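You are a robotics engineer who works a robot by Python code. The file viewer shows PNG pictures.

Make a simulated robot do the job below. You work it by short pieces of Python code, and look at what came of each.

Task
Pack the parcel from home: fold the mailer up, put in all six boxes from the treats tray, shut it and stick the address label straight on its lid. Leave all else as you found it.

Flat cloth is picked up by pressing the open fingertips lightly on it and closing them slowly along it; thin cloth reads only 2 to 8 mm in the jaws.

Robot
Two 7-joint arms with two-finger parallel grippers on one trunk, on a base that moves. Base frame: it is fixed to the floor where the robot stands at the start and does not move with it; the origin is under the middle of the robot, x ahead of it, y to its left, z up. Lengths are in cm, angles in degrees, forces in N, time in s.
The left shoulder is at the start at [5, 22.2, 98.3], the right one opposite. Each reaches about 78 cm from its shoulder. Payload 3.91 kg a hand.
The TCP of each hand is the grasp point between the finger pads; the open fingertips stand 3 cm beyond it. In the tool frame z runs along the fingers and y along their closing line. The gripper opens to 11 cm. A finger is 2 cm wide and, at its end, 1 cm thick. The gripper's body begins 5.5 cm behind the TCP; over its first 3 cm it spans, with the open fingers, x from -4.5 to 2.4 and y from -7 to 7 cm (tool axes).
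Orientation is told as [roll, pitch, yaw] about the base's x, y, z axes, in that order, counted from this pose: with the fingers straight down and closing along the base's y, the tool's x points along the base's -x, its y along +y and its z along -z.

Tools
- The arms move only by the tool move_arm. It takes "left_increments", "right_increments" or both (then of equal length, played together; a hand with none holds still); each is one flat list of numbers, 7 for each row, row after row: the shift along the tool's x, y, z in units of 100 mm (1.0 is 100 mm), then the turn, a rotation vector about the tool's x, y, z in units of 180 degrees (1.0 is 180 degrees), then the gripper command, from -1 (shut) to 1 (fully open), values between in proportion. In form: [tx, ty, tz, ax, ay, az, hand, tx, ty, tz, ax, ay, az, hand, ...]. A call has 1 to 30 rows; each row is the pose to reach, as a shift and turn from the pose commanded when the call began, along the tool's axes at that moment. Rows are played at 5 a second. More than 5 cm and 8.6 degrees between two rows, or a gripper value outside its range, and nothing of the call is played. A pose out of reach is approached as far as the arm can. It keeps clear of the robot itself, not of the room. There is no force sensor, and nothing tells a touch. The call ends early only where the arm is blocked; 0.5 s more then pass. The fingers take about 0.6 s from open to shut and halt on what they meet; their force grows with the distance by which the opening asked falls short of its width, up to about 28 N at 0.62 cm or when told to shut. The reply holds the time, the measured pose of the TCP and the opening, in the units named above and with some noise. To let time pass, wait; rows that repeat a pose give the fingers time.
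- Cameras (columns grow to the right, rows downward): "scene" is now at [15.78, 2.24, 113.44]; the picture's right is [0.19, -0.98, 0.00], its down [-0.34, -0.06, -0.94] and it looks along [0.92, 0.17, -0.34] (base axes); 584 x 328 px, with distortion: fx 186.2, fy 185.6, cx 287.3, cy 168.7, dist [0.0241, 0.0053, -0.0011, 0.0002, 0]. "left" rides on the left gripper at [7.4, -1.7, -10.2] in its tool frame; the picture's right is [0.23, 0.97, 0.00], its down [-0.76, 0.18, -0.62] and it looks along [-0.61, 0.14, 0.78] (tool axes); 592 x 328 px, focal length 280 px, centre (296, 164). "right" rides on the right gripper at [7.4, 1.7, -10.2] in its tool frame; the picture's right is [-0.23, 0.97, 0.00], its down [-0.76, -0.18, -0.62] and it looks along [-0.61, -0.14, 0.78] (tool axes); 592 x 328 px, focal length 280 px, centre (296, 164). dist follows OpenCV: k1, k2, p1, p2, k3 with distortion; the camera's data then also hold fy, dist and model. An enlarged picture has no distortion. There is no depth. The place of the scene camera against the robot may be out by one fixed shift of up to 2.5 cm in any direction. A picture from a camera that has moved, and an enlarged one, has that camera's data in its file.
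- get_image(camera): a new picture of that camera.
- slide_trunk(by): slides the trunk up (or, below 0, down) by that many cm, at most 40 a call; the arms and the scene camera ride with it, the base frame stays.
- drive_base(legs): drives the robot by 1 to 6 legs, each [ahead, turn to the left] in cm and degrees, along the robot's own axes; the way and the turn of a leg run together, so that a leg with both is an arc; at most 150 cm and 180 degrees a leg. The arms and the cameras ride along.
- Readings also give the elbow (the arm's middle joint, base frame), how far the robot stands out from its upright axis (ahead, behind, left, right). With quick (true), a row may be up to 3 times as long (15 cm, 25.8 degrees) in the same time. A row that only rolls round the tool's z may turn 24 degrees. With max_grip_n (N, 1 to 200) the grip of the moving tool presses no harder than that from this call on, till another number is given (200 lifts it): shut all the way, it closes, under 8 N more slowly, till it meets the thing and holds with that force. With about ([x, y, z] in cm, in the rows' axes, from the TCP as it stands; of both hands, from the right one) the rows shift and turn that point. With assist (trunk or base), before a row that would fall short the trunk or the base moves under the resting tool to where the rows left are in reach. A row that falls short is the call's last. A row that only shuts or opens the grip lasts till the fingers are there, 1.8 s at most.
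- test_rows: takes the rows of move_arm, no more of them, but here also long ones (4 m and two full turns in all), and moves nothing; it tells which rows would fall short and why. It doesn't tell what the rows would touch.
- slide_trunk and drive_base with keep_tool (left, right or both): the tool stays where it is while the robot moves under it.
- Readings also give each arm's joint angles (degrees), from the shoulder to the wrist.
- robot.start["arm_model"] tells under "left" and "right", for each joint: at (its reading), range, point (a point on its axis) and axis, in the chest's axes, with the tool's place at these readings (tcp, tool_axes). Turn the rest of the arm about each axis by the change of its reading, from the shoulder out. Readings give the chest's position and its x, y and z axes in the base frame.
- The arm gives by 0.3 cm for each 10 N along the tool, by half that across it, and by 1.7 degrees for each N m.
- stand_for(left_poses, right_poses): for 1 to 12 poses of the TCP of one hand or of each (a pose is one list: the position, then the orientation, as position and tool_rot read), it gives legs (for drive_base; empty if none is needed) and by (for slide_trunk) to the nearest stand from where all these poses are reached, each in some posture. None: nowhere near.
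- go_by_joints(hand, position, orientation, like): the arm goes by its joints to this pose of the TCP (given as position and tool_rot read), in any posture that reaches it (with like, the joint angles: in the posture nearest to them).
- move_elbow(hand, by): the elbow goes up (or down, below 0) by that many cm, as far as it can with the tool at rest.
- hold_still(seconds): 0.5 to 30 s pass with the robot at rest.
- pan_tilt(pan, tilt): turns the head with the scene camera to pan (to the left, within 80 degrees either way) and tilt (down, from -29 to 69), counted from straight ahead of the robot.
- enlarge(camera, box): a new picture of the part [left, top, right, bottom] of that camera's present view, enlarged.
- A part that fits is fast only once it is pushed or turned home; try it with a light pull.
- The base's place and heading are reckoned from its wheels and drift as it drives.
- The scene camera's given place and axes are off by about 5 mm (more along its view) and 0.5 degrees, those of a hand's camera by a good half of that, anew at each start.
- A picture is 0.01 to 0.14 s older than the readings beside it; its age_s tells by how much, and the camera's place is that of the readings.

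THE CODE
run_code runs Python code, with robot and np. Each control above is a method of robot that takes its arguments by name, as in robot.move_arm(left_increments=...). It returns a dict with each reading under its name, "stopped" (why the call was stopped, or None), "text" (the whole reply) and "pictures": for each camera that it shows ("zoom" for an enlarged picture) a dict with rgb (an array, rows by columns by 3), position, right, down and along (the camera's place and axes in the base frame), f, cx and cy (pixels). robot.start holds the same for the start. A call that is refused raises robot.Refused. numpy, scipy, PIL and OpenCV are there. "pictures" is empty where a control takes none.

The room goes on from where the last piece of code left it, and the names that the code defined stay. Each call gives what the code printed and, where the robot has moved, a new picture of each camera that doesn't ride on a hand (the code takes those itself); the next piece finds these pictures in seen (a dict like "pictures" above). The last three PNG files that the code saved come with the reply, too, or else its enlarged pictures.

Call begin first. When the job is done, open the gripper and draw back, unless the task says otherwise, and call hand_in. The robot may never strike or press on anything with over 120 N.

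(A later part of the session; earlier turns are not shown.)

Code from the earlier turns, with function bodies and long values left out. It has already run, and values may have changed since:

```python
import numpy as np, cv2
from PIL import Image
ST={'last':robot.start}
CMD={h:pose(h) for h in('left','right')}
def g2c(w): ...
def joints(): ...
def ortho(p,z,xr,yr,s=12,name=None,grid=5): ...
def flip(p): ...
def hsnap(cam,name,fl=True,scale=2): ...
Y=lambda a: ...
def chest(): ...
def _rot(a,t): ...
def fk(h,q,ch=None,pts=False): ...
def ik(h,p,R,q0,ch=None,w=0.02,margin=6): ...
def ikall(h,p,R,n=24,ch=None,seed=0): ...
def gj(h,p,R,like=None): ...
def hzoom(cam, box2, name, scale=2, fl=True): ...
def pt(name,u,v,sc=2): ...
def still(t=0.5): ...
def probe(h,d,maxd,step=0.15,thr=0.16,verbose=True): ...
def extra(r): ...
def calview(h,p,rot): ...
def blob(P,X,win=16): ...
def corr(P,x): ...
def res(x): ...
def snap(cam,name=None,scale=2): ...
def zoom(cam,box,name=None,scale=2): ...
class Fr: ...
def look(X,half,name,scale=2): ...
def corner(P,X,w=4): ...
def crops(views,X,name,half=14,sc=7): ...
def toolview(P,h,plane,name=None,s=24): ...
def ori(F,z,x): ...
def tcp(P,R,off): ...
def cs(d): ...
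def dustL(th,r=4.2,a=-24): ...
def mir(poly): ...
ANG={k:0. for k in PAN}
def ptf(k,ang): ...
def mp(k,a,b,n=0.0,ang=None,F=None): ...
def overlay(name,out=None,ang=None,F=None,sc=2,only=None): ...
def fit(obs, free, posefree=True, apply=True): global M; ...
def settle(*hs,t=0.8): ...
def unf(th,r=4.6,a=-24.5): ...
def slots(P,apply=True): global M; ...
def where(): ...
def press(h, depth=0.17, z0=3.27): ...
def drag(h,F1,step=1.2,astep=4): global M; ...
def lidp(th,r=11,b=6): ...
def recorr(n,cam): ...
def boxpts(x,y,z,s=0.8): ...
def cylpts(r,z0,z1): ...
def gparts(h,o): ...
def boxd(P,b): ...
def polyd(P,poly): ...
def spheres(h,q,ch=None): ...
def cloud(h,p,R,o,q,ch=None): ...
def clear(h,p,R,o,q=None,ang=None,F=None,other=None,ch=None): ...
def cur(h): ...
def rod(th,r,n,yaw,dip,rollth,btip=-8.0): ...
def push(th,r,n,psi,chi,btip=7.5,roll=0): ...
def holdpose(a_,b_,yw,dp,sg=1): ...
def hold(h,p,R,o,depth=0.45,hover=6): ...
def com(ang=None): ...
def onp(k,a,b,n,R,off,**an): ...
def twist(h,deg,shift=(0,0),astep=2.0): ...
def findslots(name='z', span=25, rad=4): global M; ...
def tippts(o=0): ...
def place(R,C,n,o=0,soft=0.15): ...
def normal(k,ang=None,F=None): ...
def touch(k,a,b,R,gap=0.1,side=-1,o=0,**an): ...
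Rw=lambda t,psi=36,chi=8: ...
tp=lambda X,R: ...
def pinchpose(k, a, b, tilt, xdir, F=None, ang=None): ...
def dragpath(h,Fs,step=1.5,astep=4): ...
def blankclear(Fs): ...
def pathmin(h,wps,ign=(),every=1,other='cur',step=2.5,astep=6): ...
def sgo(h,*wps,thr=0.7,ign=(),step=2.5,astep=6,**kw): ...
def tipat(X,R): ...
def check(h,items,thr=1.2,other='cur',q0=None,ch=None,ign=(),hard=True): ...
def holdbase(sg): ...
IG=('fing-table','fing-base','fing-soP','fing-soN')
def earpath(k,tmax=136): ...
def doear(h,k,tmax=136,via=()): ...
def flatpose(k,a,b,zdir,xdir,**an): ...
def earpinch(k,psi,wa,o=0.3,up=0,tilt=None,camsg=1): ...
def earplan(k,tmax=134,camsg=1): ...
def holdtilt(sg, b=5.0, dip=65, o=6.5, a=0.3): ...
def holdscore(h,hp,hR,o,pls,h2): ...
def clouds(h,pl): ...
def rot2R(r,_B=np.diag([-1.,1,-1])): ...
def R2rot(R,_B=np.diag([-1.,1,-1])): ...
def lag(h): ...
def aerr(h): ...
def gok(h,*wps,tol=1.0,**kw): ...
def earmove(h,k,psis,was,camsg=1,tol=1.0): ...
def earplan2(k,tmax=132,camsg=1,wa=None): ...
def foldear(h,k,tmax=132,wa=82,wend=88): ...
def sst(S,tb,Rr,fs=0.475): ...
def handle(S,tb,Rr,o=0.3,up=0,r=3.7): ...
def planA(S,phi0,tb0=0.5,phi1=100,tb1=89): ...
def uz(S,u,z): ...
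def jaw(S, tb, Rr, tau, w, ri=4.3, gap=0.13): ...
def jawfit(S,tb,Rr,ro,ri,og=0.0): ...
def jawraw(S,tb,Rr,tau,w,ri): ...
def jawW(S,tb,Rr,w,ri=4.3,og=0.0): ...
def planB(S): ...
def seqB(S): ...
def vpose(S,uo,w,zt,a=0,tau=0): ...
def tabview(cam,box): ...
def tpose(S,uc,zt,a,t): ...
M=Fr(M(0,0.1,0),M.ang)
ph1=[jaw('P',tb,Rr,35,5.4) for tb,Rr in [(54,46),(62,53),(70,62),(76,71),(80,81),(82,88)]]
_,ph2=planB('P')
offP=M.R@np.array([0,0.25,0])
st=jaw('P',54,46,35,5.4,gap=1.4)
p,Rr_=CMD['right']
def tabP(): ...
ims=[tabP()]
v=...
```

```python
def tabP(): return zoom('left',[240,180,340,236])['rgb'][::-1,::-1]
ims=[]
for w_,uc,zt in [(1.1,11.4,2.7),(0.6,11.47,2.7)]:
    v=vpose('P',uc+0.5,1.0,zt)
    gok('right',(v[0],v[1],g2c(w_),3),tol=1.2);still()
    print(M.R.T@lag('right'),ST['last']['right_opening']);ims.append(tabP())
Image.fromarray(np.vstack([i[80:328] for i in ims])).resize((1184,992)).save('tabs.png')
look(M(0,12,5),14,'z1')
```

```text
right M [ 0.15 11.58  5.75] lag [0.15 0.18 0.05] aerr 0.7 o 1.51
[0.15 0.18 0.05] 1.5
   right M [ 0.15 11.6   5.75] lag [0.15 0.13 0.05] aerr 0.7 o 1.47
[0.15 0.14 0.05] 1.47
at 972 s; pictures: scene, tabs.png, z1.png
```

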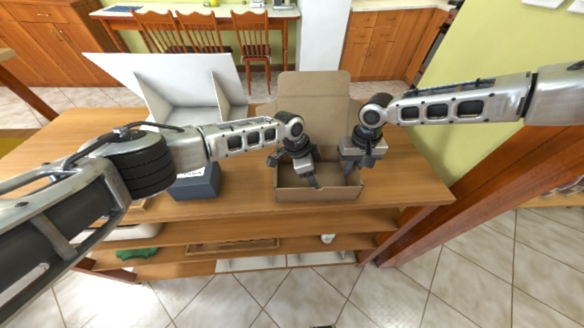

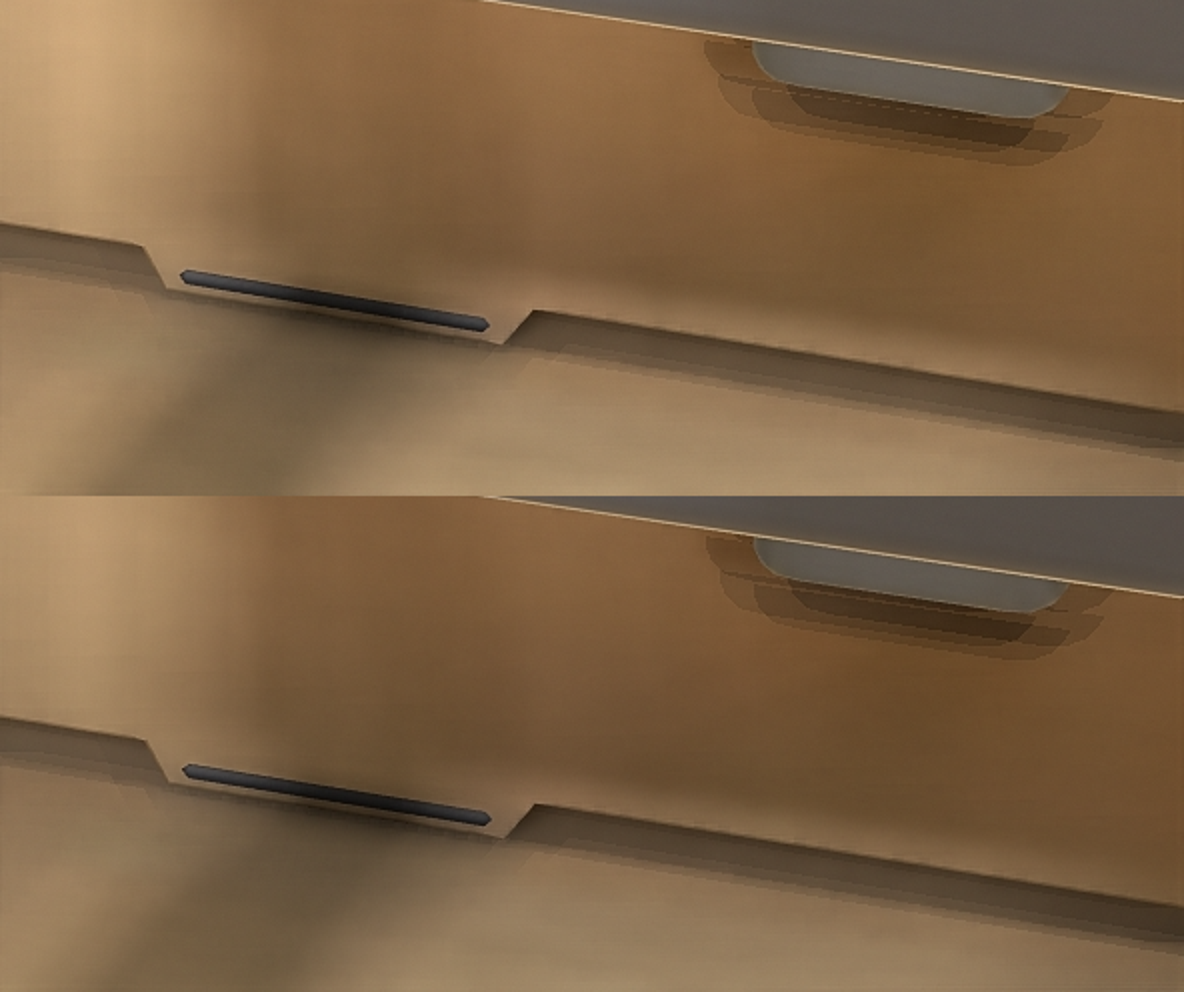

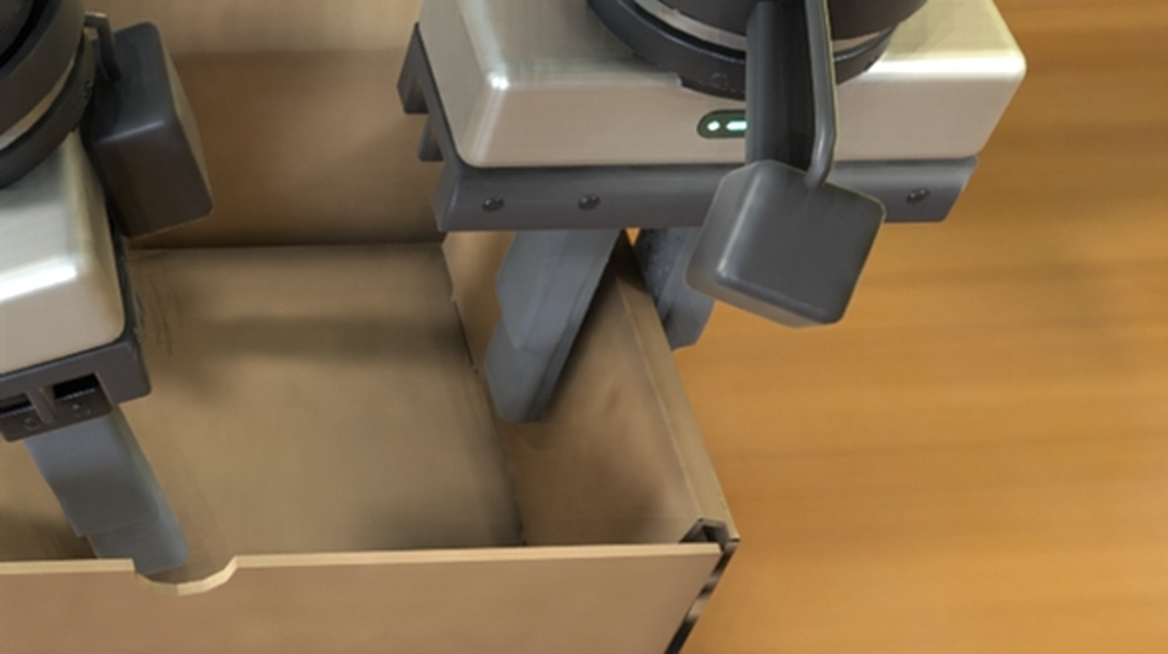

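```python
v=vpose('P',11.45+0.5,1.0,2.6)
gok('right',(v[0],v[1],g2c(2.1),3),tol=1.2);still()
ims=[tabP()]
v=vpose('P',11.45+0.5,1.0,1.0)
gok('right',(v[0],v[1],None,5),tol=1.2);still()
ims.append(tabP())
v=vpose('P',11.5+0.5,1.0,1.25)
gok('right',(v[0],v[1],g2c(1.0),3),tol=1.2);still()
print(M.R.T@lag('right'),ST['last']['right_opening']);ims.append(tabP())
Image.fromarray(np.vstack([i[80:328] for i in ims])).resize((1184,1488)).save('tabs.png')
look(M(0,12,5),14,'z1');overlay('z1',ang={**ANG,**sst('P',90,180,0.5)})
```

```text
right M [ 0.11 11.62  5.71] lag [0.11 0.17 0.11] aerr 0.5 o 2.09
   right M [-0.16 11.5   4.23] lag [-0.16  0.05  0.23] aerr 0.7 o 2.16
   right M [-0.13 11.76  4.28] lag [-0.13  0.26  0.03] aerr 0.6 o 1.14
[-0.12  0.27  0.03] 1.14
at 977 s; pictures: scene, tabs.png, z1.png, z1_o.png
```

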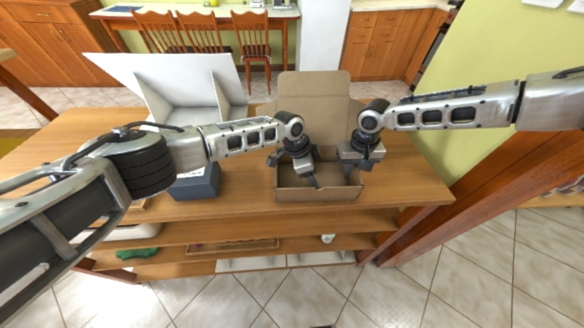

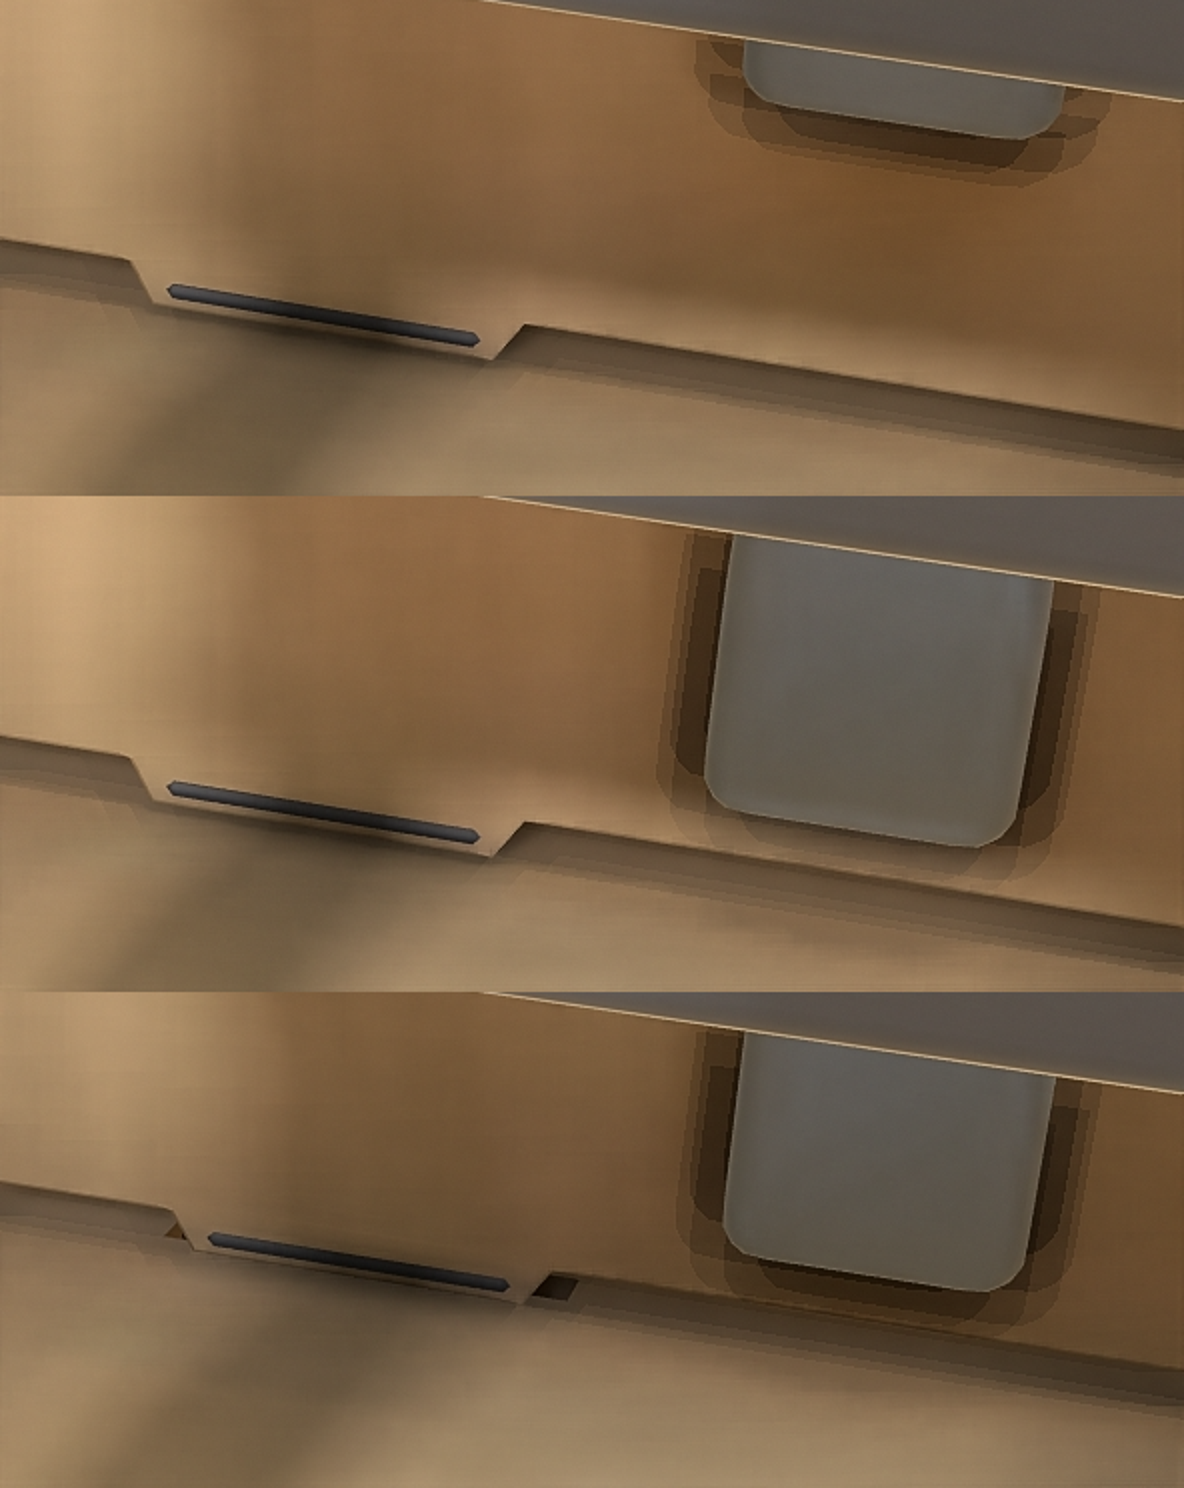

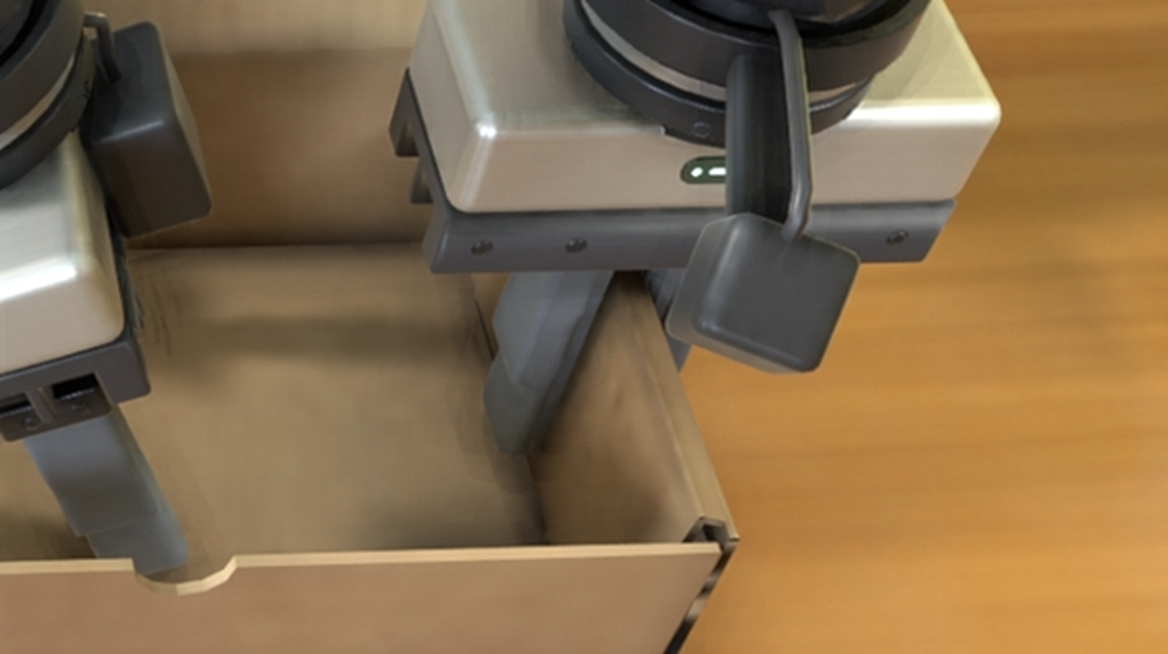

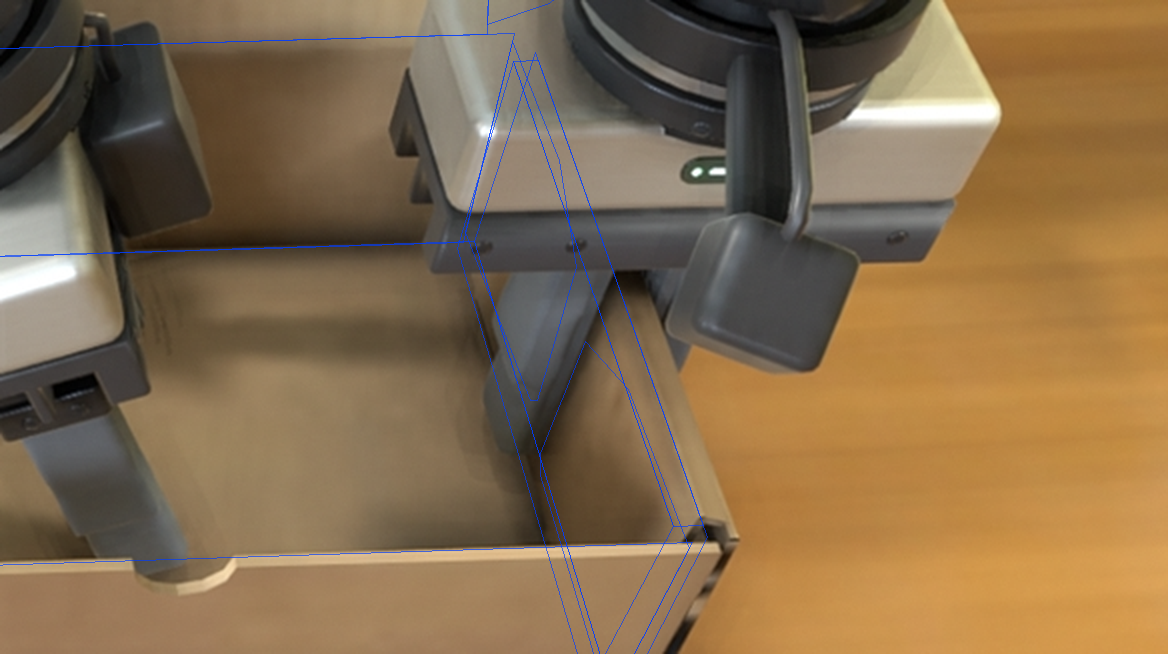

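```python
v=vpose('P',11.8+0.5,1.0,1.2)
gok('right',(v[0],v[1],g2c(0.7),3),tol=1.2);still()
print(M.R.T@lag('right'),ST['last']['right_opening']);ims=[tabP()]
gok('right',(v[0],v[1],g2c(1.25),3),tol=1.2);still()
print(M.R.T@lag('right'),ST['last']['right_opening']);ims.append(tabP())
Image.fromarray(np.vstack([i[80:328] for i in ims])).resize((1184,992)).save('tabs.png')
look(M(5,12,5),8,'z1')
```

```text
right M [-0.15 11.84  4.2 ] lag [-0.15  0.04  0.  ] aerr 0.6 o 0.98
[-0.15  0.05  0.  ] 0.97
   right M [ 0.13 11.87  4.09] lag [ 0.13  0.07 -0.11] aerr 0.5 o 1.21
[ 0.13  0.07 -0.11] 1.21
at 979 s; pictures: scene, tabs.png, z1.png
```

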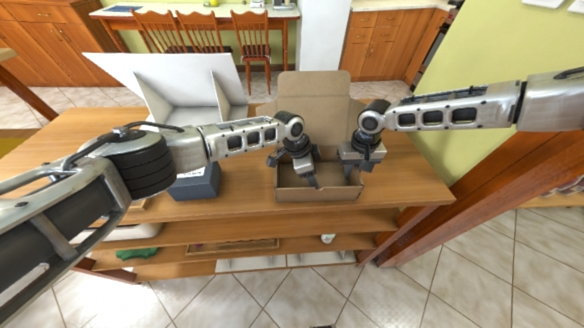

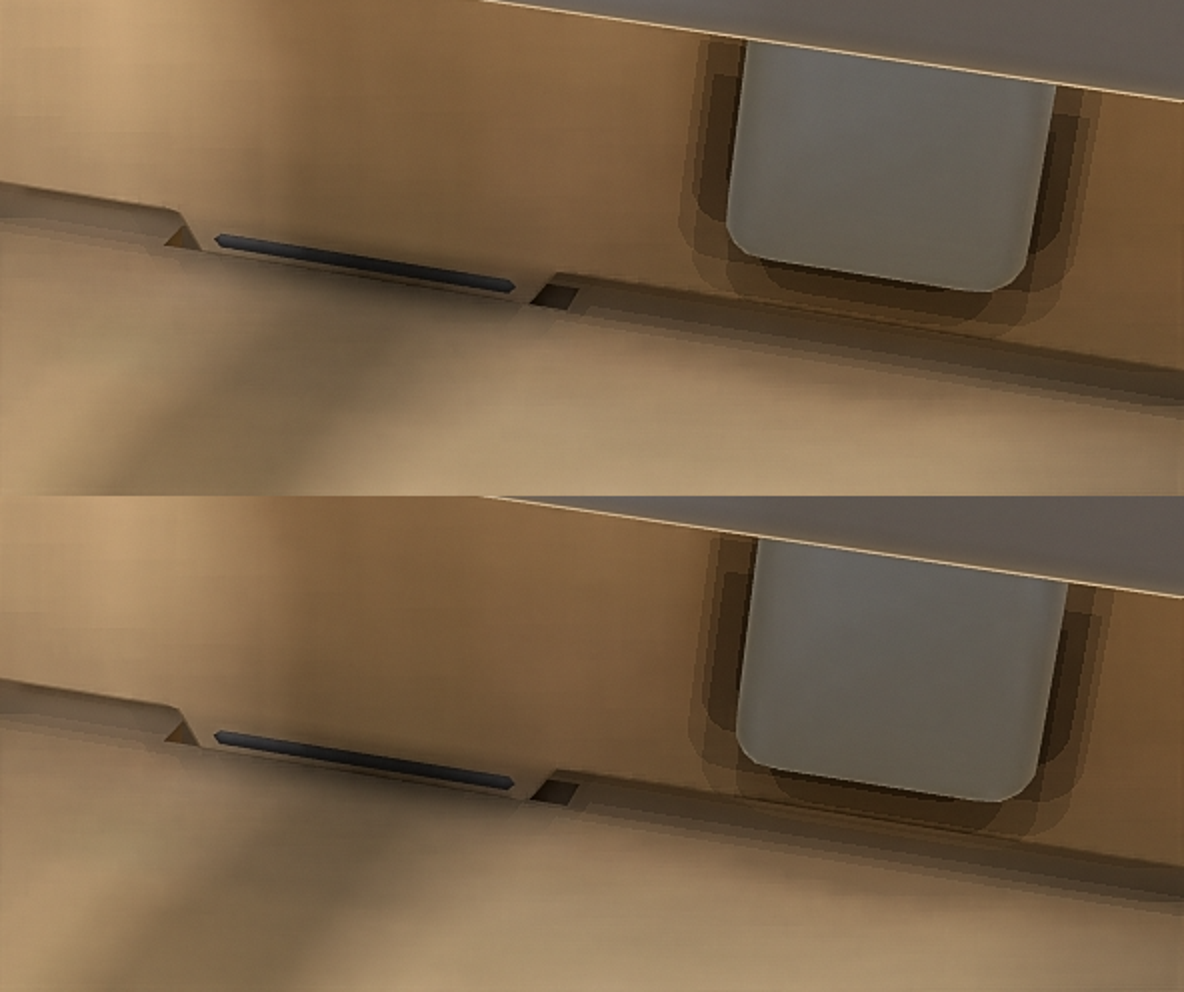

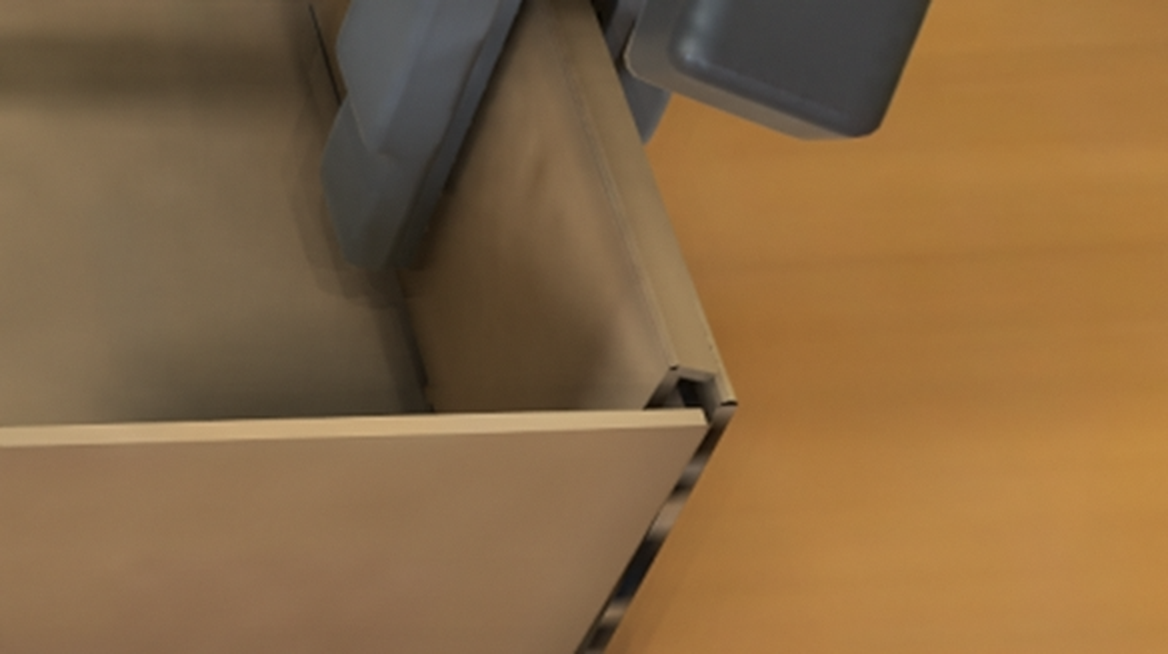

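```python
ANG.update(sst('P',90,180,0.4))
M=Fr(M(0,0.33,0),M.ang)   # P wall centre now at u=11.5
its=[tpose('P',11.55,zt,a,t)+(1.4,) for a,t,zt in [(0,0,1.6),(-1,12,2.4),(-2,24,2.8),(-3,35,2.8)]]+[tpose('P',11.8,1.0,-3,35)+(1.35,)]
check('right',its,thr=0.0)
gok('right',(None,None,g2c(1.6),2));still()
gok('right',*[x[:2] for x in its[:4]],step=0.6,astep=3);still()
gok('right',tpose('P',11.65,2.1,-3,35)+(g2c(1.28),3));still()
ims=[tabP()];print(M.R.T@lag('right'),ST['last']['right_opening'],M.R.T@lag('left'))
gok('right',tpose('P',11.8,2.0,-3,35)+(None,3));still()
ims.append(tabP());print(M.R.T@lag('right'),ST['last']['right_opening'],M.R.T@lag('left'))
Image.fromarray(np.vstack([i[80:328] for i in ims])).resize((1184,992)).save('tabs.png')
zoom('right',[130,120,330,232],'hr')
```

```text
0  [  91   40 -118   88   92  -62   49] {}
1  [  92   45 -119   98   76  -56   62] {}
2  [  90   48 -118  105   55  -54   76] {}
3  [  84   51 -117  109   35  -54   88] {}
4  [  82   50 -117  107   32  -52   89] {'fing-spP': -0.0, 'fing-siP': -0.0, 'body-efP': -0.0, 'body-spP': -0.0, 'body-siP': -0.0}
   right M [ 0.04 11.6   4.18] lag [ 0.04  0.13 -0.02] aerr 0.5 o 1.55
   right M [-1.28 11.69  5.22] lag [ 0.    0.14 -0.04] aerr 0.4 o 1.55
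   right M [-1.08 11.7   4.67] lag [0.2  0.05 0.11] aerr 0.6 o 1.3
[0.2  0.07 0.11] 1.31 [-0.08  0.2   0.57]
   right M [-1.11 11.73  4.6 ] lag [ 0.17 -0.07  0.14] aerr 0.7 o 1.3
[ 0.17 -0.07  0.14] 1.29 [-0.08  0.2   0.57]
at 987 s; pictures: scene, tabs.png, hr.png
```

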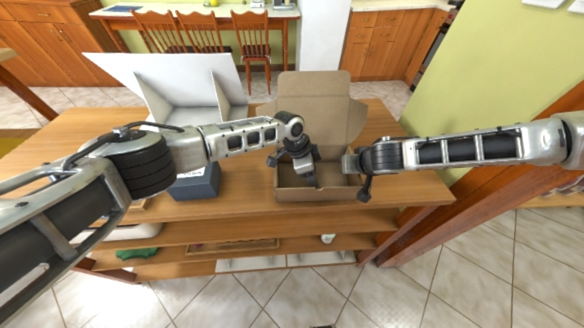

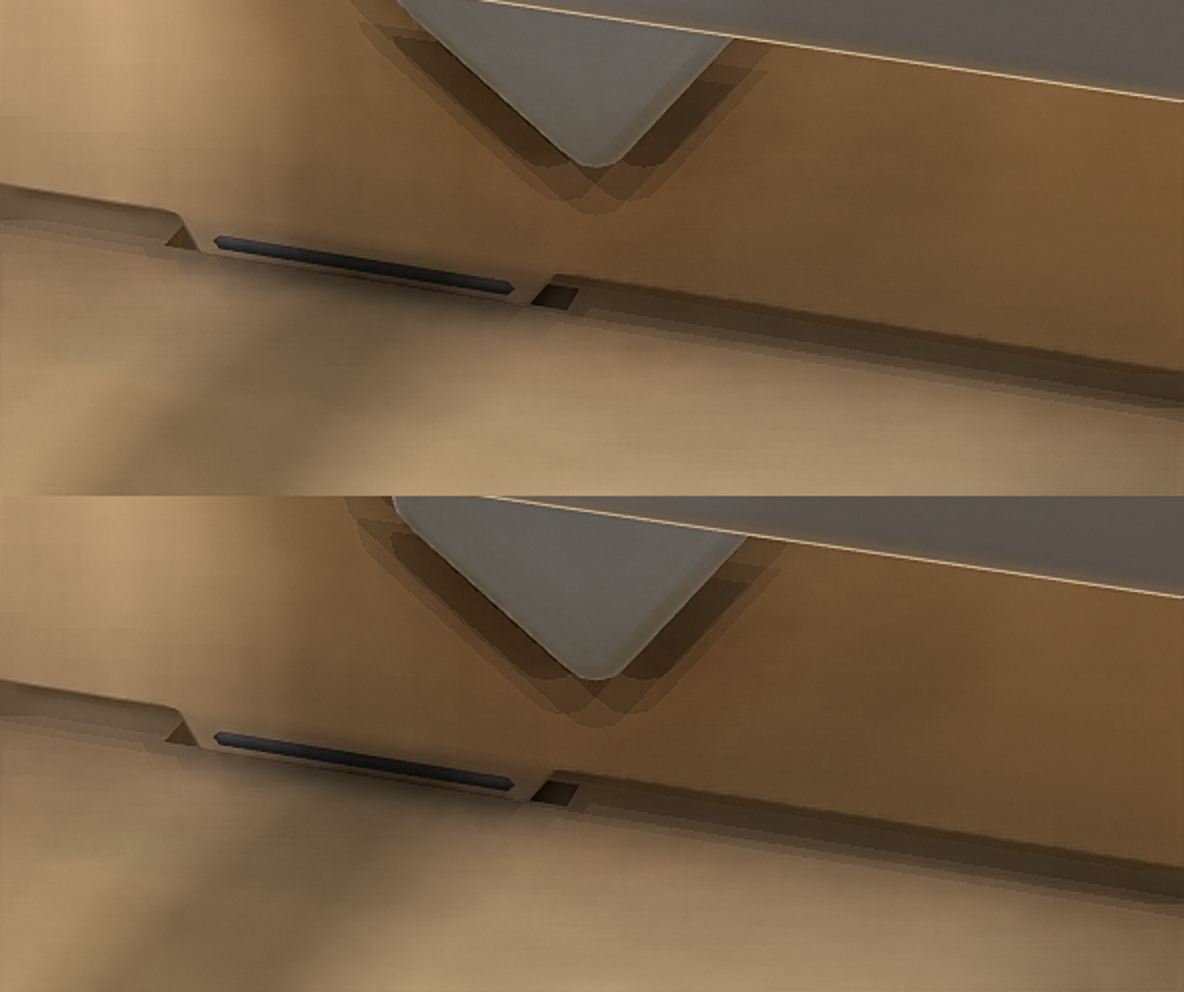

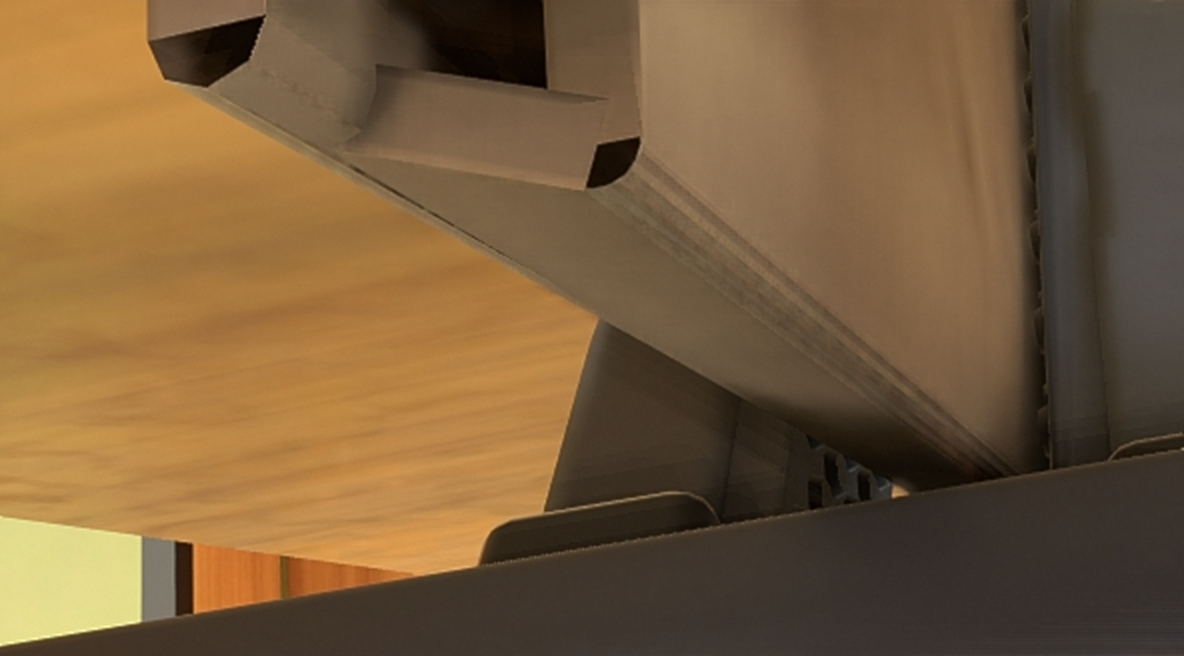

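```python
gok('right',tpose('P',12.0,1.9,-3,35)+(None,3));still()
ims=[tabP()];print(M.R.T@lag('right'),ST['last']['right_opening'],M.R.T@lag('left'))
for zt in (1.45,1.0):
    gok('right',tpose('P',12.0,zt,-3,35)+(None,3),tol=1.4);still()
    print(zt,M.R.T@lag('right'),ST['last']['right_opening']);ims.append(tabP())
Image.fromarray(np.vstack([i[130:300] for i in ims])).resize((1184,1020)).save('tabs.png')
zoom('right',[130,120,330,232],'hr')
```

```text
right M [-1.1  11.77  4.6 ] lag [ 0.18 -0.23  0.24] aerr 0.8 o 1.35
[ 0.18 -0.23  0.23] 1.35 [-0.08  0.2   0.57]
   right M [-1.11 11.71  4.3 ] lag [ 0.17 -0.29  0.39] aerr 0.9 o 1.35
1.45 [ 0.18 -0.28  0.37] 1.34
   right M [-1.15 11.67  4.24] lag [ 0.13 -0.33  0.78] aerr 0.9 o 1.34
1.0 [ 0.15 -0.33  0.75] 1.32
at 991 s; pictures: scene, tabs.png, hr.png
```

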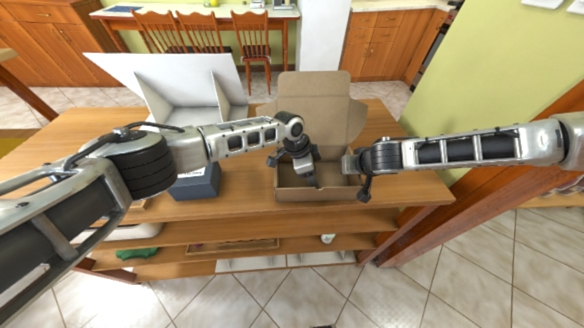

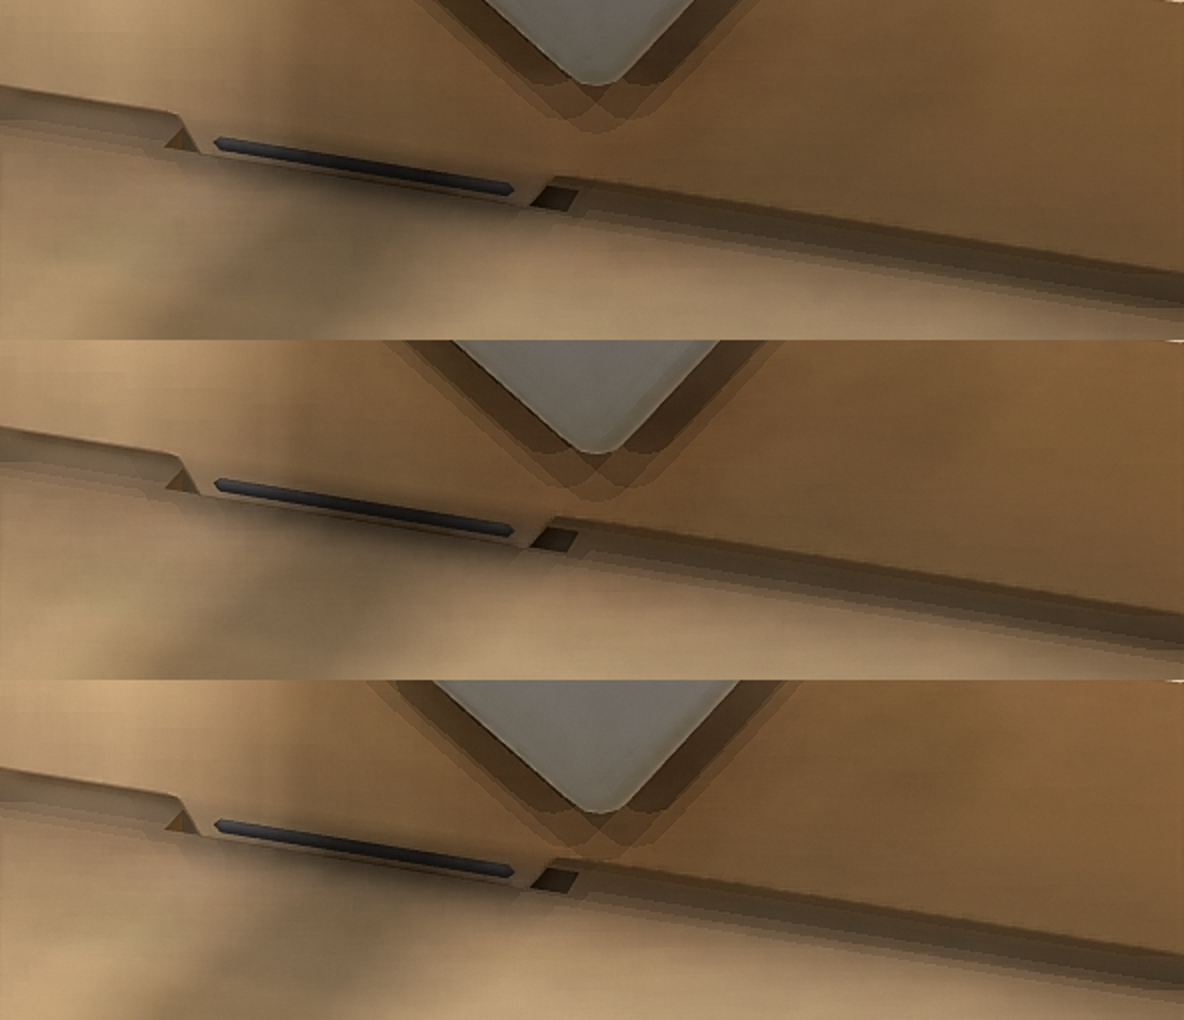

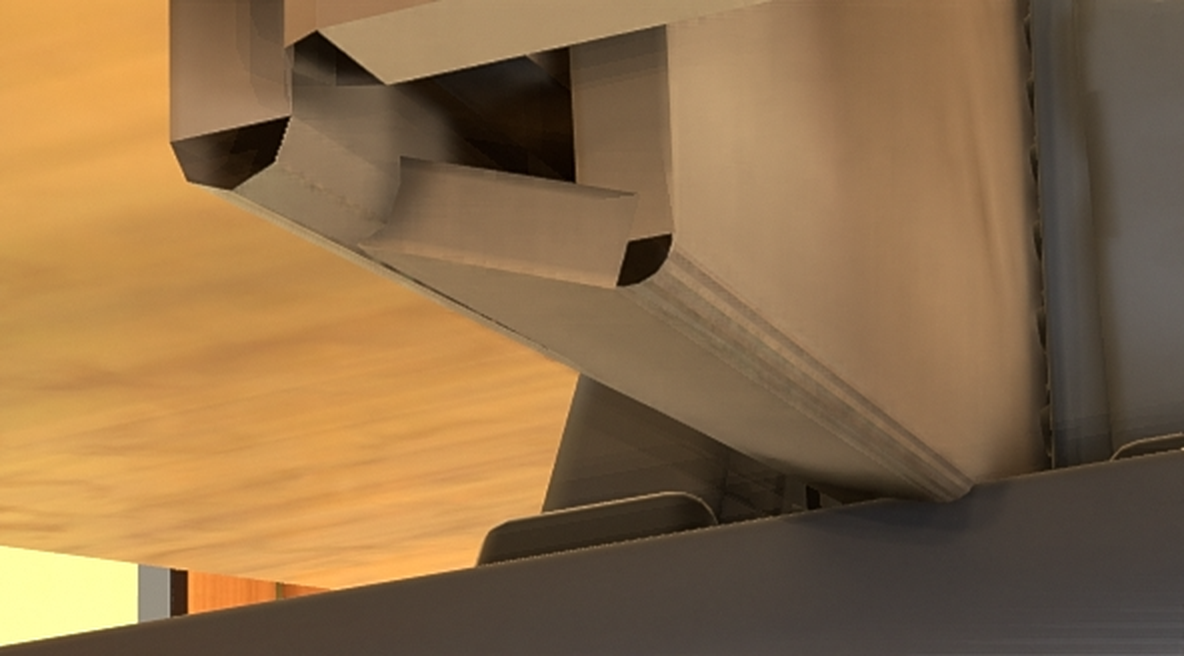

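```python
gok('right',tpose('P',11.7,2.0,-3,35)+(None,4),tol=1.4);still()
gok('right',tpose('P',11.55,2.0,-3,35)+(-1,3),tol=1.4);still(0.8)
ims=[tabP()];print(M.R.T@lag('right'),ST['last']['right_opening'],M.R.T@lag('left'))
Image.fromarray(np.vstack([i[130:300] for i in ims])).resize((1184,340)).save('tabs.png')
zoom('right',[130,120,330,232],'hr')
zoom('left',[190,170,330,248],'hz');Image.open('hz.png').rotate(180).save('hz.png')
```

```text
right M [-1.2  11.77  4.43] lag [ 0.08  0.07 -0.03] aerr 0.6 o 1.3
   right M [-1.14 11.63  4.36] lag [ 0.14  0.08 -0.1 ] aerr 0.3 o 0.9
[ 0.14  0.08 -0.1 ] 0.9 [-0.05  0.24  0.57]
at 995 s; pictures: scene, tabs.png, hr.png, hz.png
```

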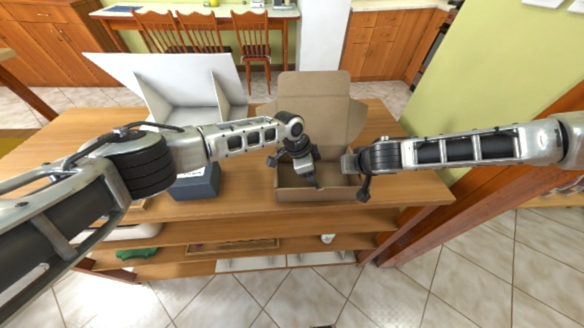

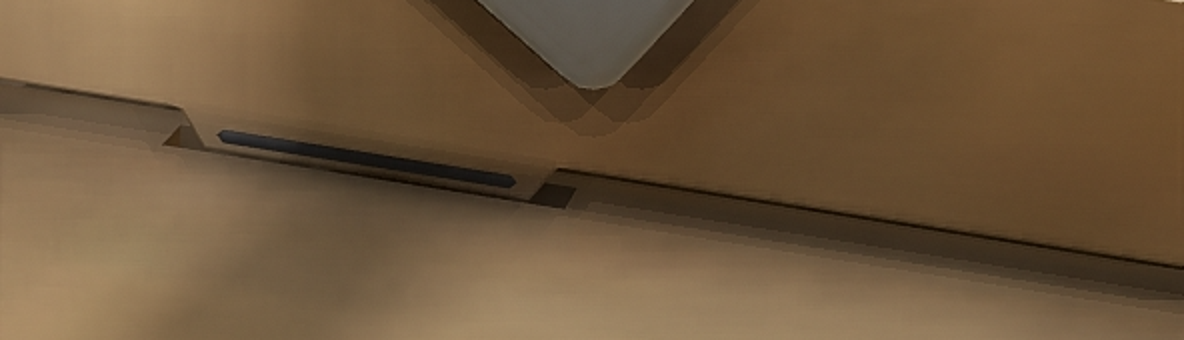

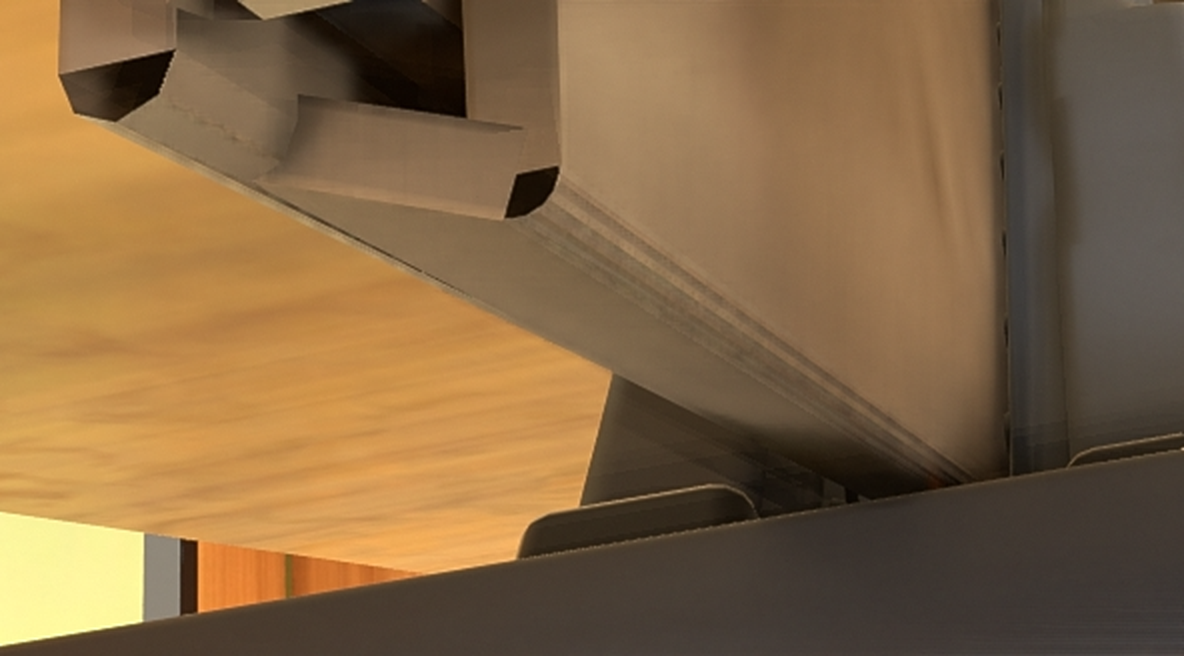

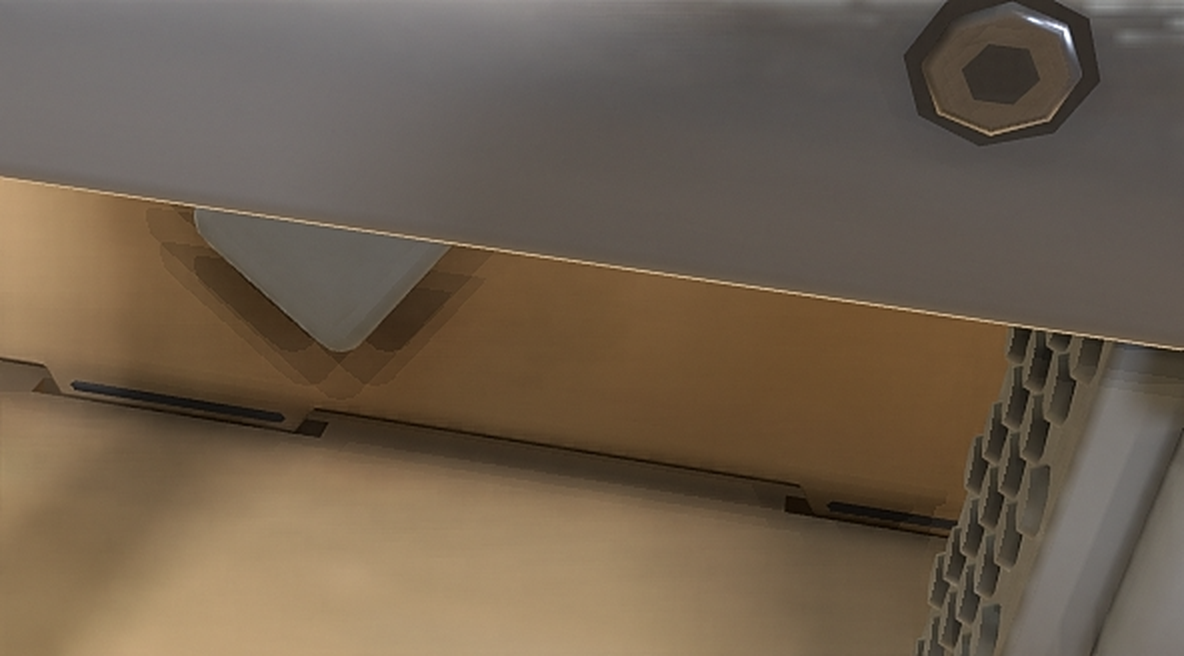

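```python
gok('right',tpose('P',11.85,2.0,-3,35)+(None,3),tol=1.4);still()
gok('right',tpose('P',12.05,2.0,-3,35)+(g2c(1.25),3),tol=1.4);still()
ims=[tabP()];print(M.R.T@lag('right'),ST['last']['right_opening'],M.R.T@lag('left'))
for zt in (1.5,1.0):
    gok('right',tpose('P',12.05,zt,-3,35)+(None,3),tol=1.4);still()
    print(zt,M.R.T@lag('right'),ST['last']['right_opening']);ims.append(tabP())
Image.fromarray(np.vstack([i[130:300] for i in ims])).resize((1184,1020)).save('tabs.png')
zoom('right',[130,120,330,232],'hr')
```

```text
right M [-1.14 11.64  4.36] lag [ 0.14 -0.21 -0.1 ] aerr 0.4 o 0.9
   right M [-1.2  11.94  4.51] lag [ 0.08 -0.11  0.05] aerr 0.3 o 1.37
[ 0.08 -0.11  0.05] 1.37 [-0.18  0.32  0.6 ]
   right M [-1.2  11.91  4.33] lag [ 0.08 -0.14  0.37] aerr 0.3 o 1.36
1.5 [ 0.09 -0.14  0.33] 1.36
   right M [-1.13 12.01  4.08] lag [ 0.15 -0.04  0.62] aerr 0.3 o 1.35
1.0 [ 0.16 -0.05  0.58] 1.34
at 1000 s; pictures: scene, tabs.png, hr.png
```

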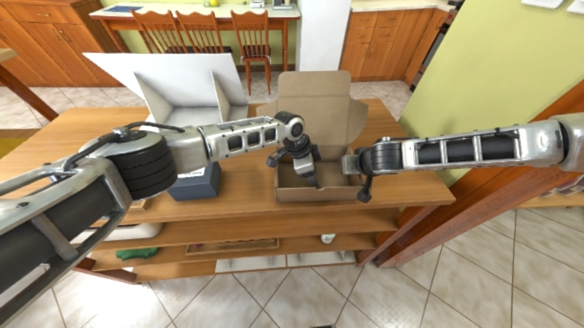

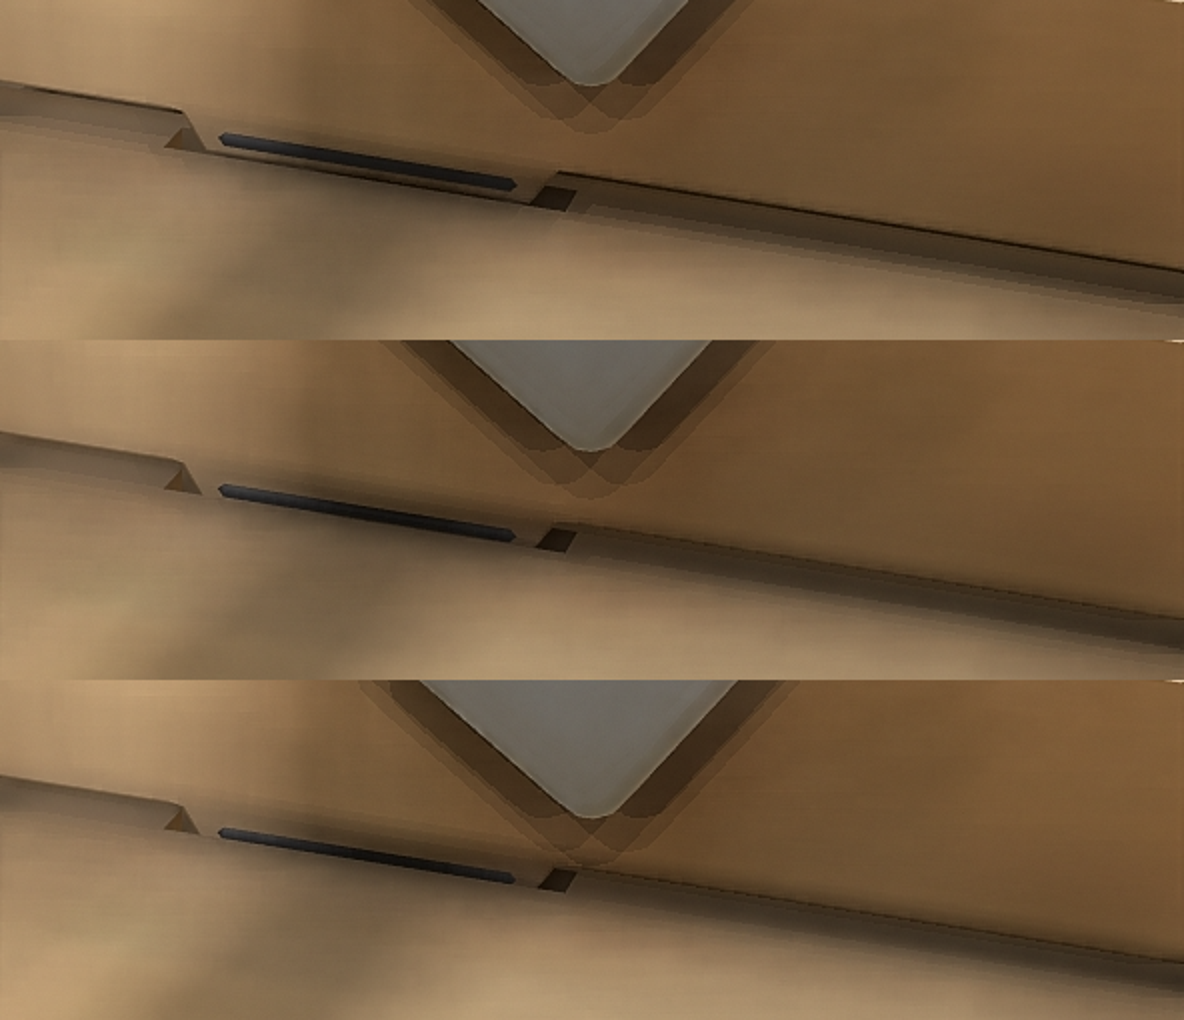

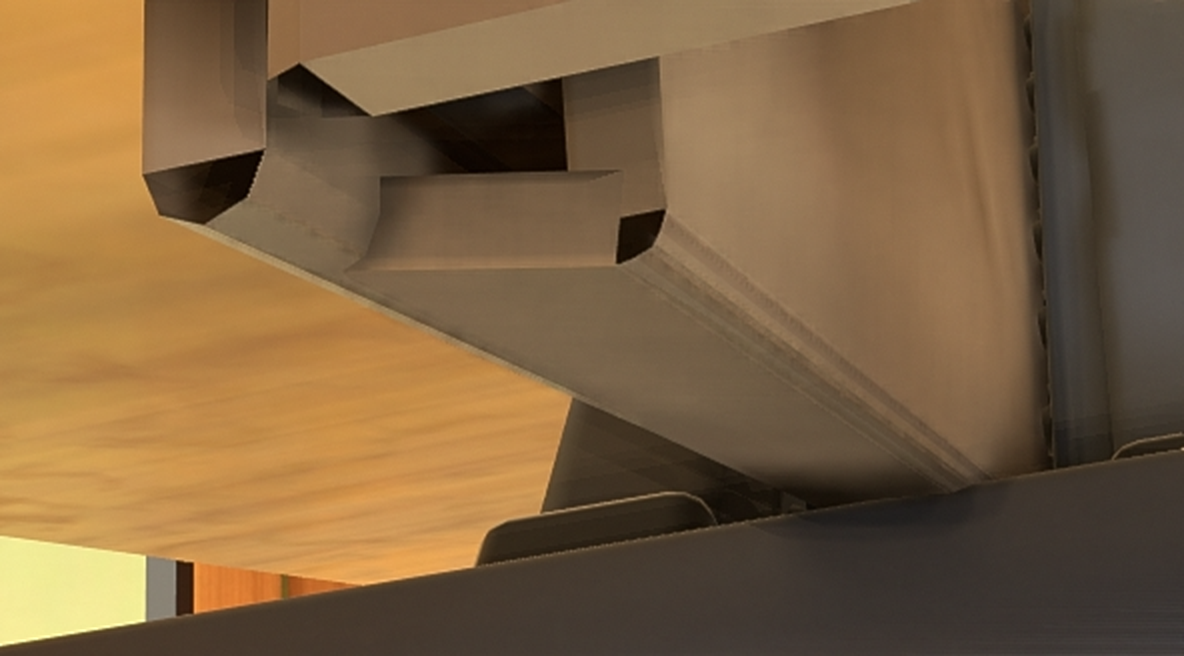

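```python
gok('right',tpose('P',12.0,0.65,-3,35)+(None,3),tol=1.4);still()
ims=[tabP()]
gok('right',tpose('P',11.85,0.65,-3,35)+(g2c(2.4),3),tol=1.4);still()
ims.append(tabP())
gok('right',tpose('P',11.75,1.6,-3,35)+(None,5),tol=1.4);still()
gok('right',tpose('P',11.7,3.0,-3,35)+(None,5),tol=1.4);still(1.5)
ims.append(tabP())
Image.fromarray(np.vstack([i[130:300] for i in ims])).resize((1184,1020)).save('tabs.png')
zoom('right',[130,70,330,182],'hr')
zoom('left',[190,170,330,248],'hz');Image.open('hz.png').rotate(180).save('hz.png')
```

```text
right M [-1.27 12.04  4.08] lag [0.01 0.04 0.97] aerr 0.6 o 1.34
   right M [-1.23 11.91  4.  ] lag [0.05 0.06 0.89] aerr 1.0 o 2.46
   right M [-1.2  11.87  4.26] lag [0.07 0.12 0.2 ] aerr 0.4 o 2.46
   right M [-1.15 11.82  5.44] lag [ 0.13  0.12 -0.02] aerr 0.4 o 2.46
at 1007 s; pictures: scene, tabs.png, hr.png, hz.png
```

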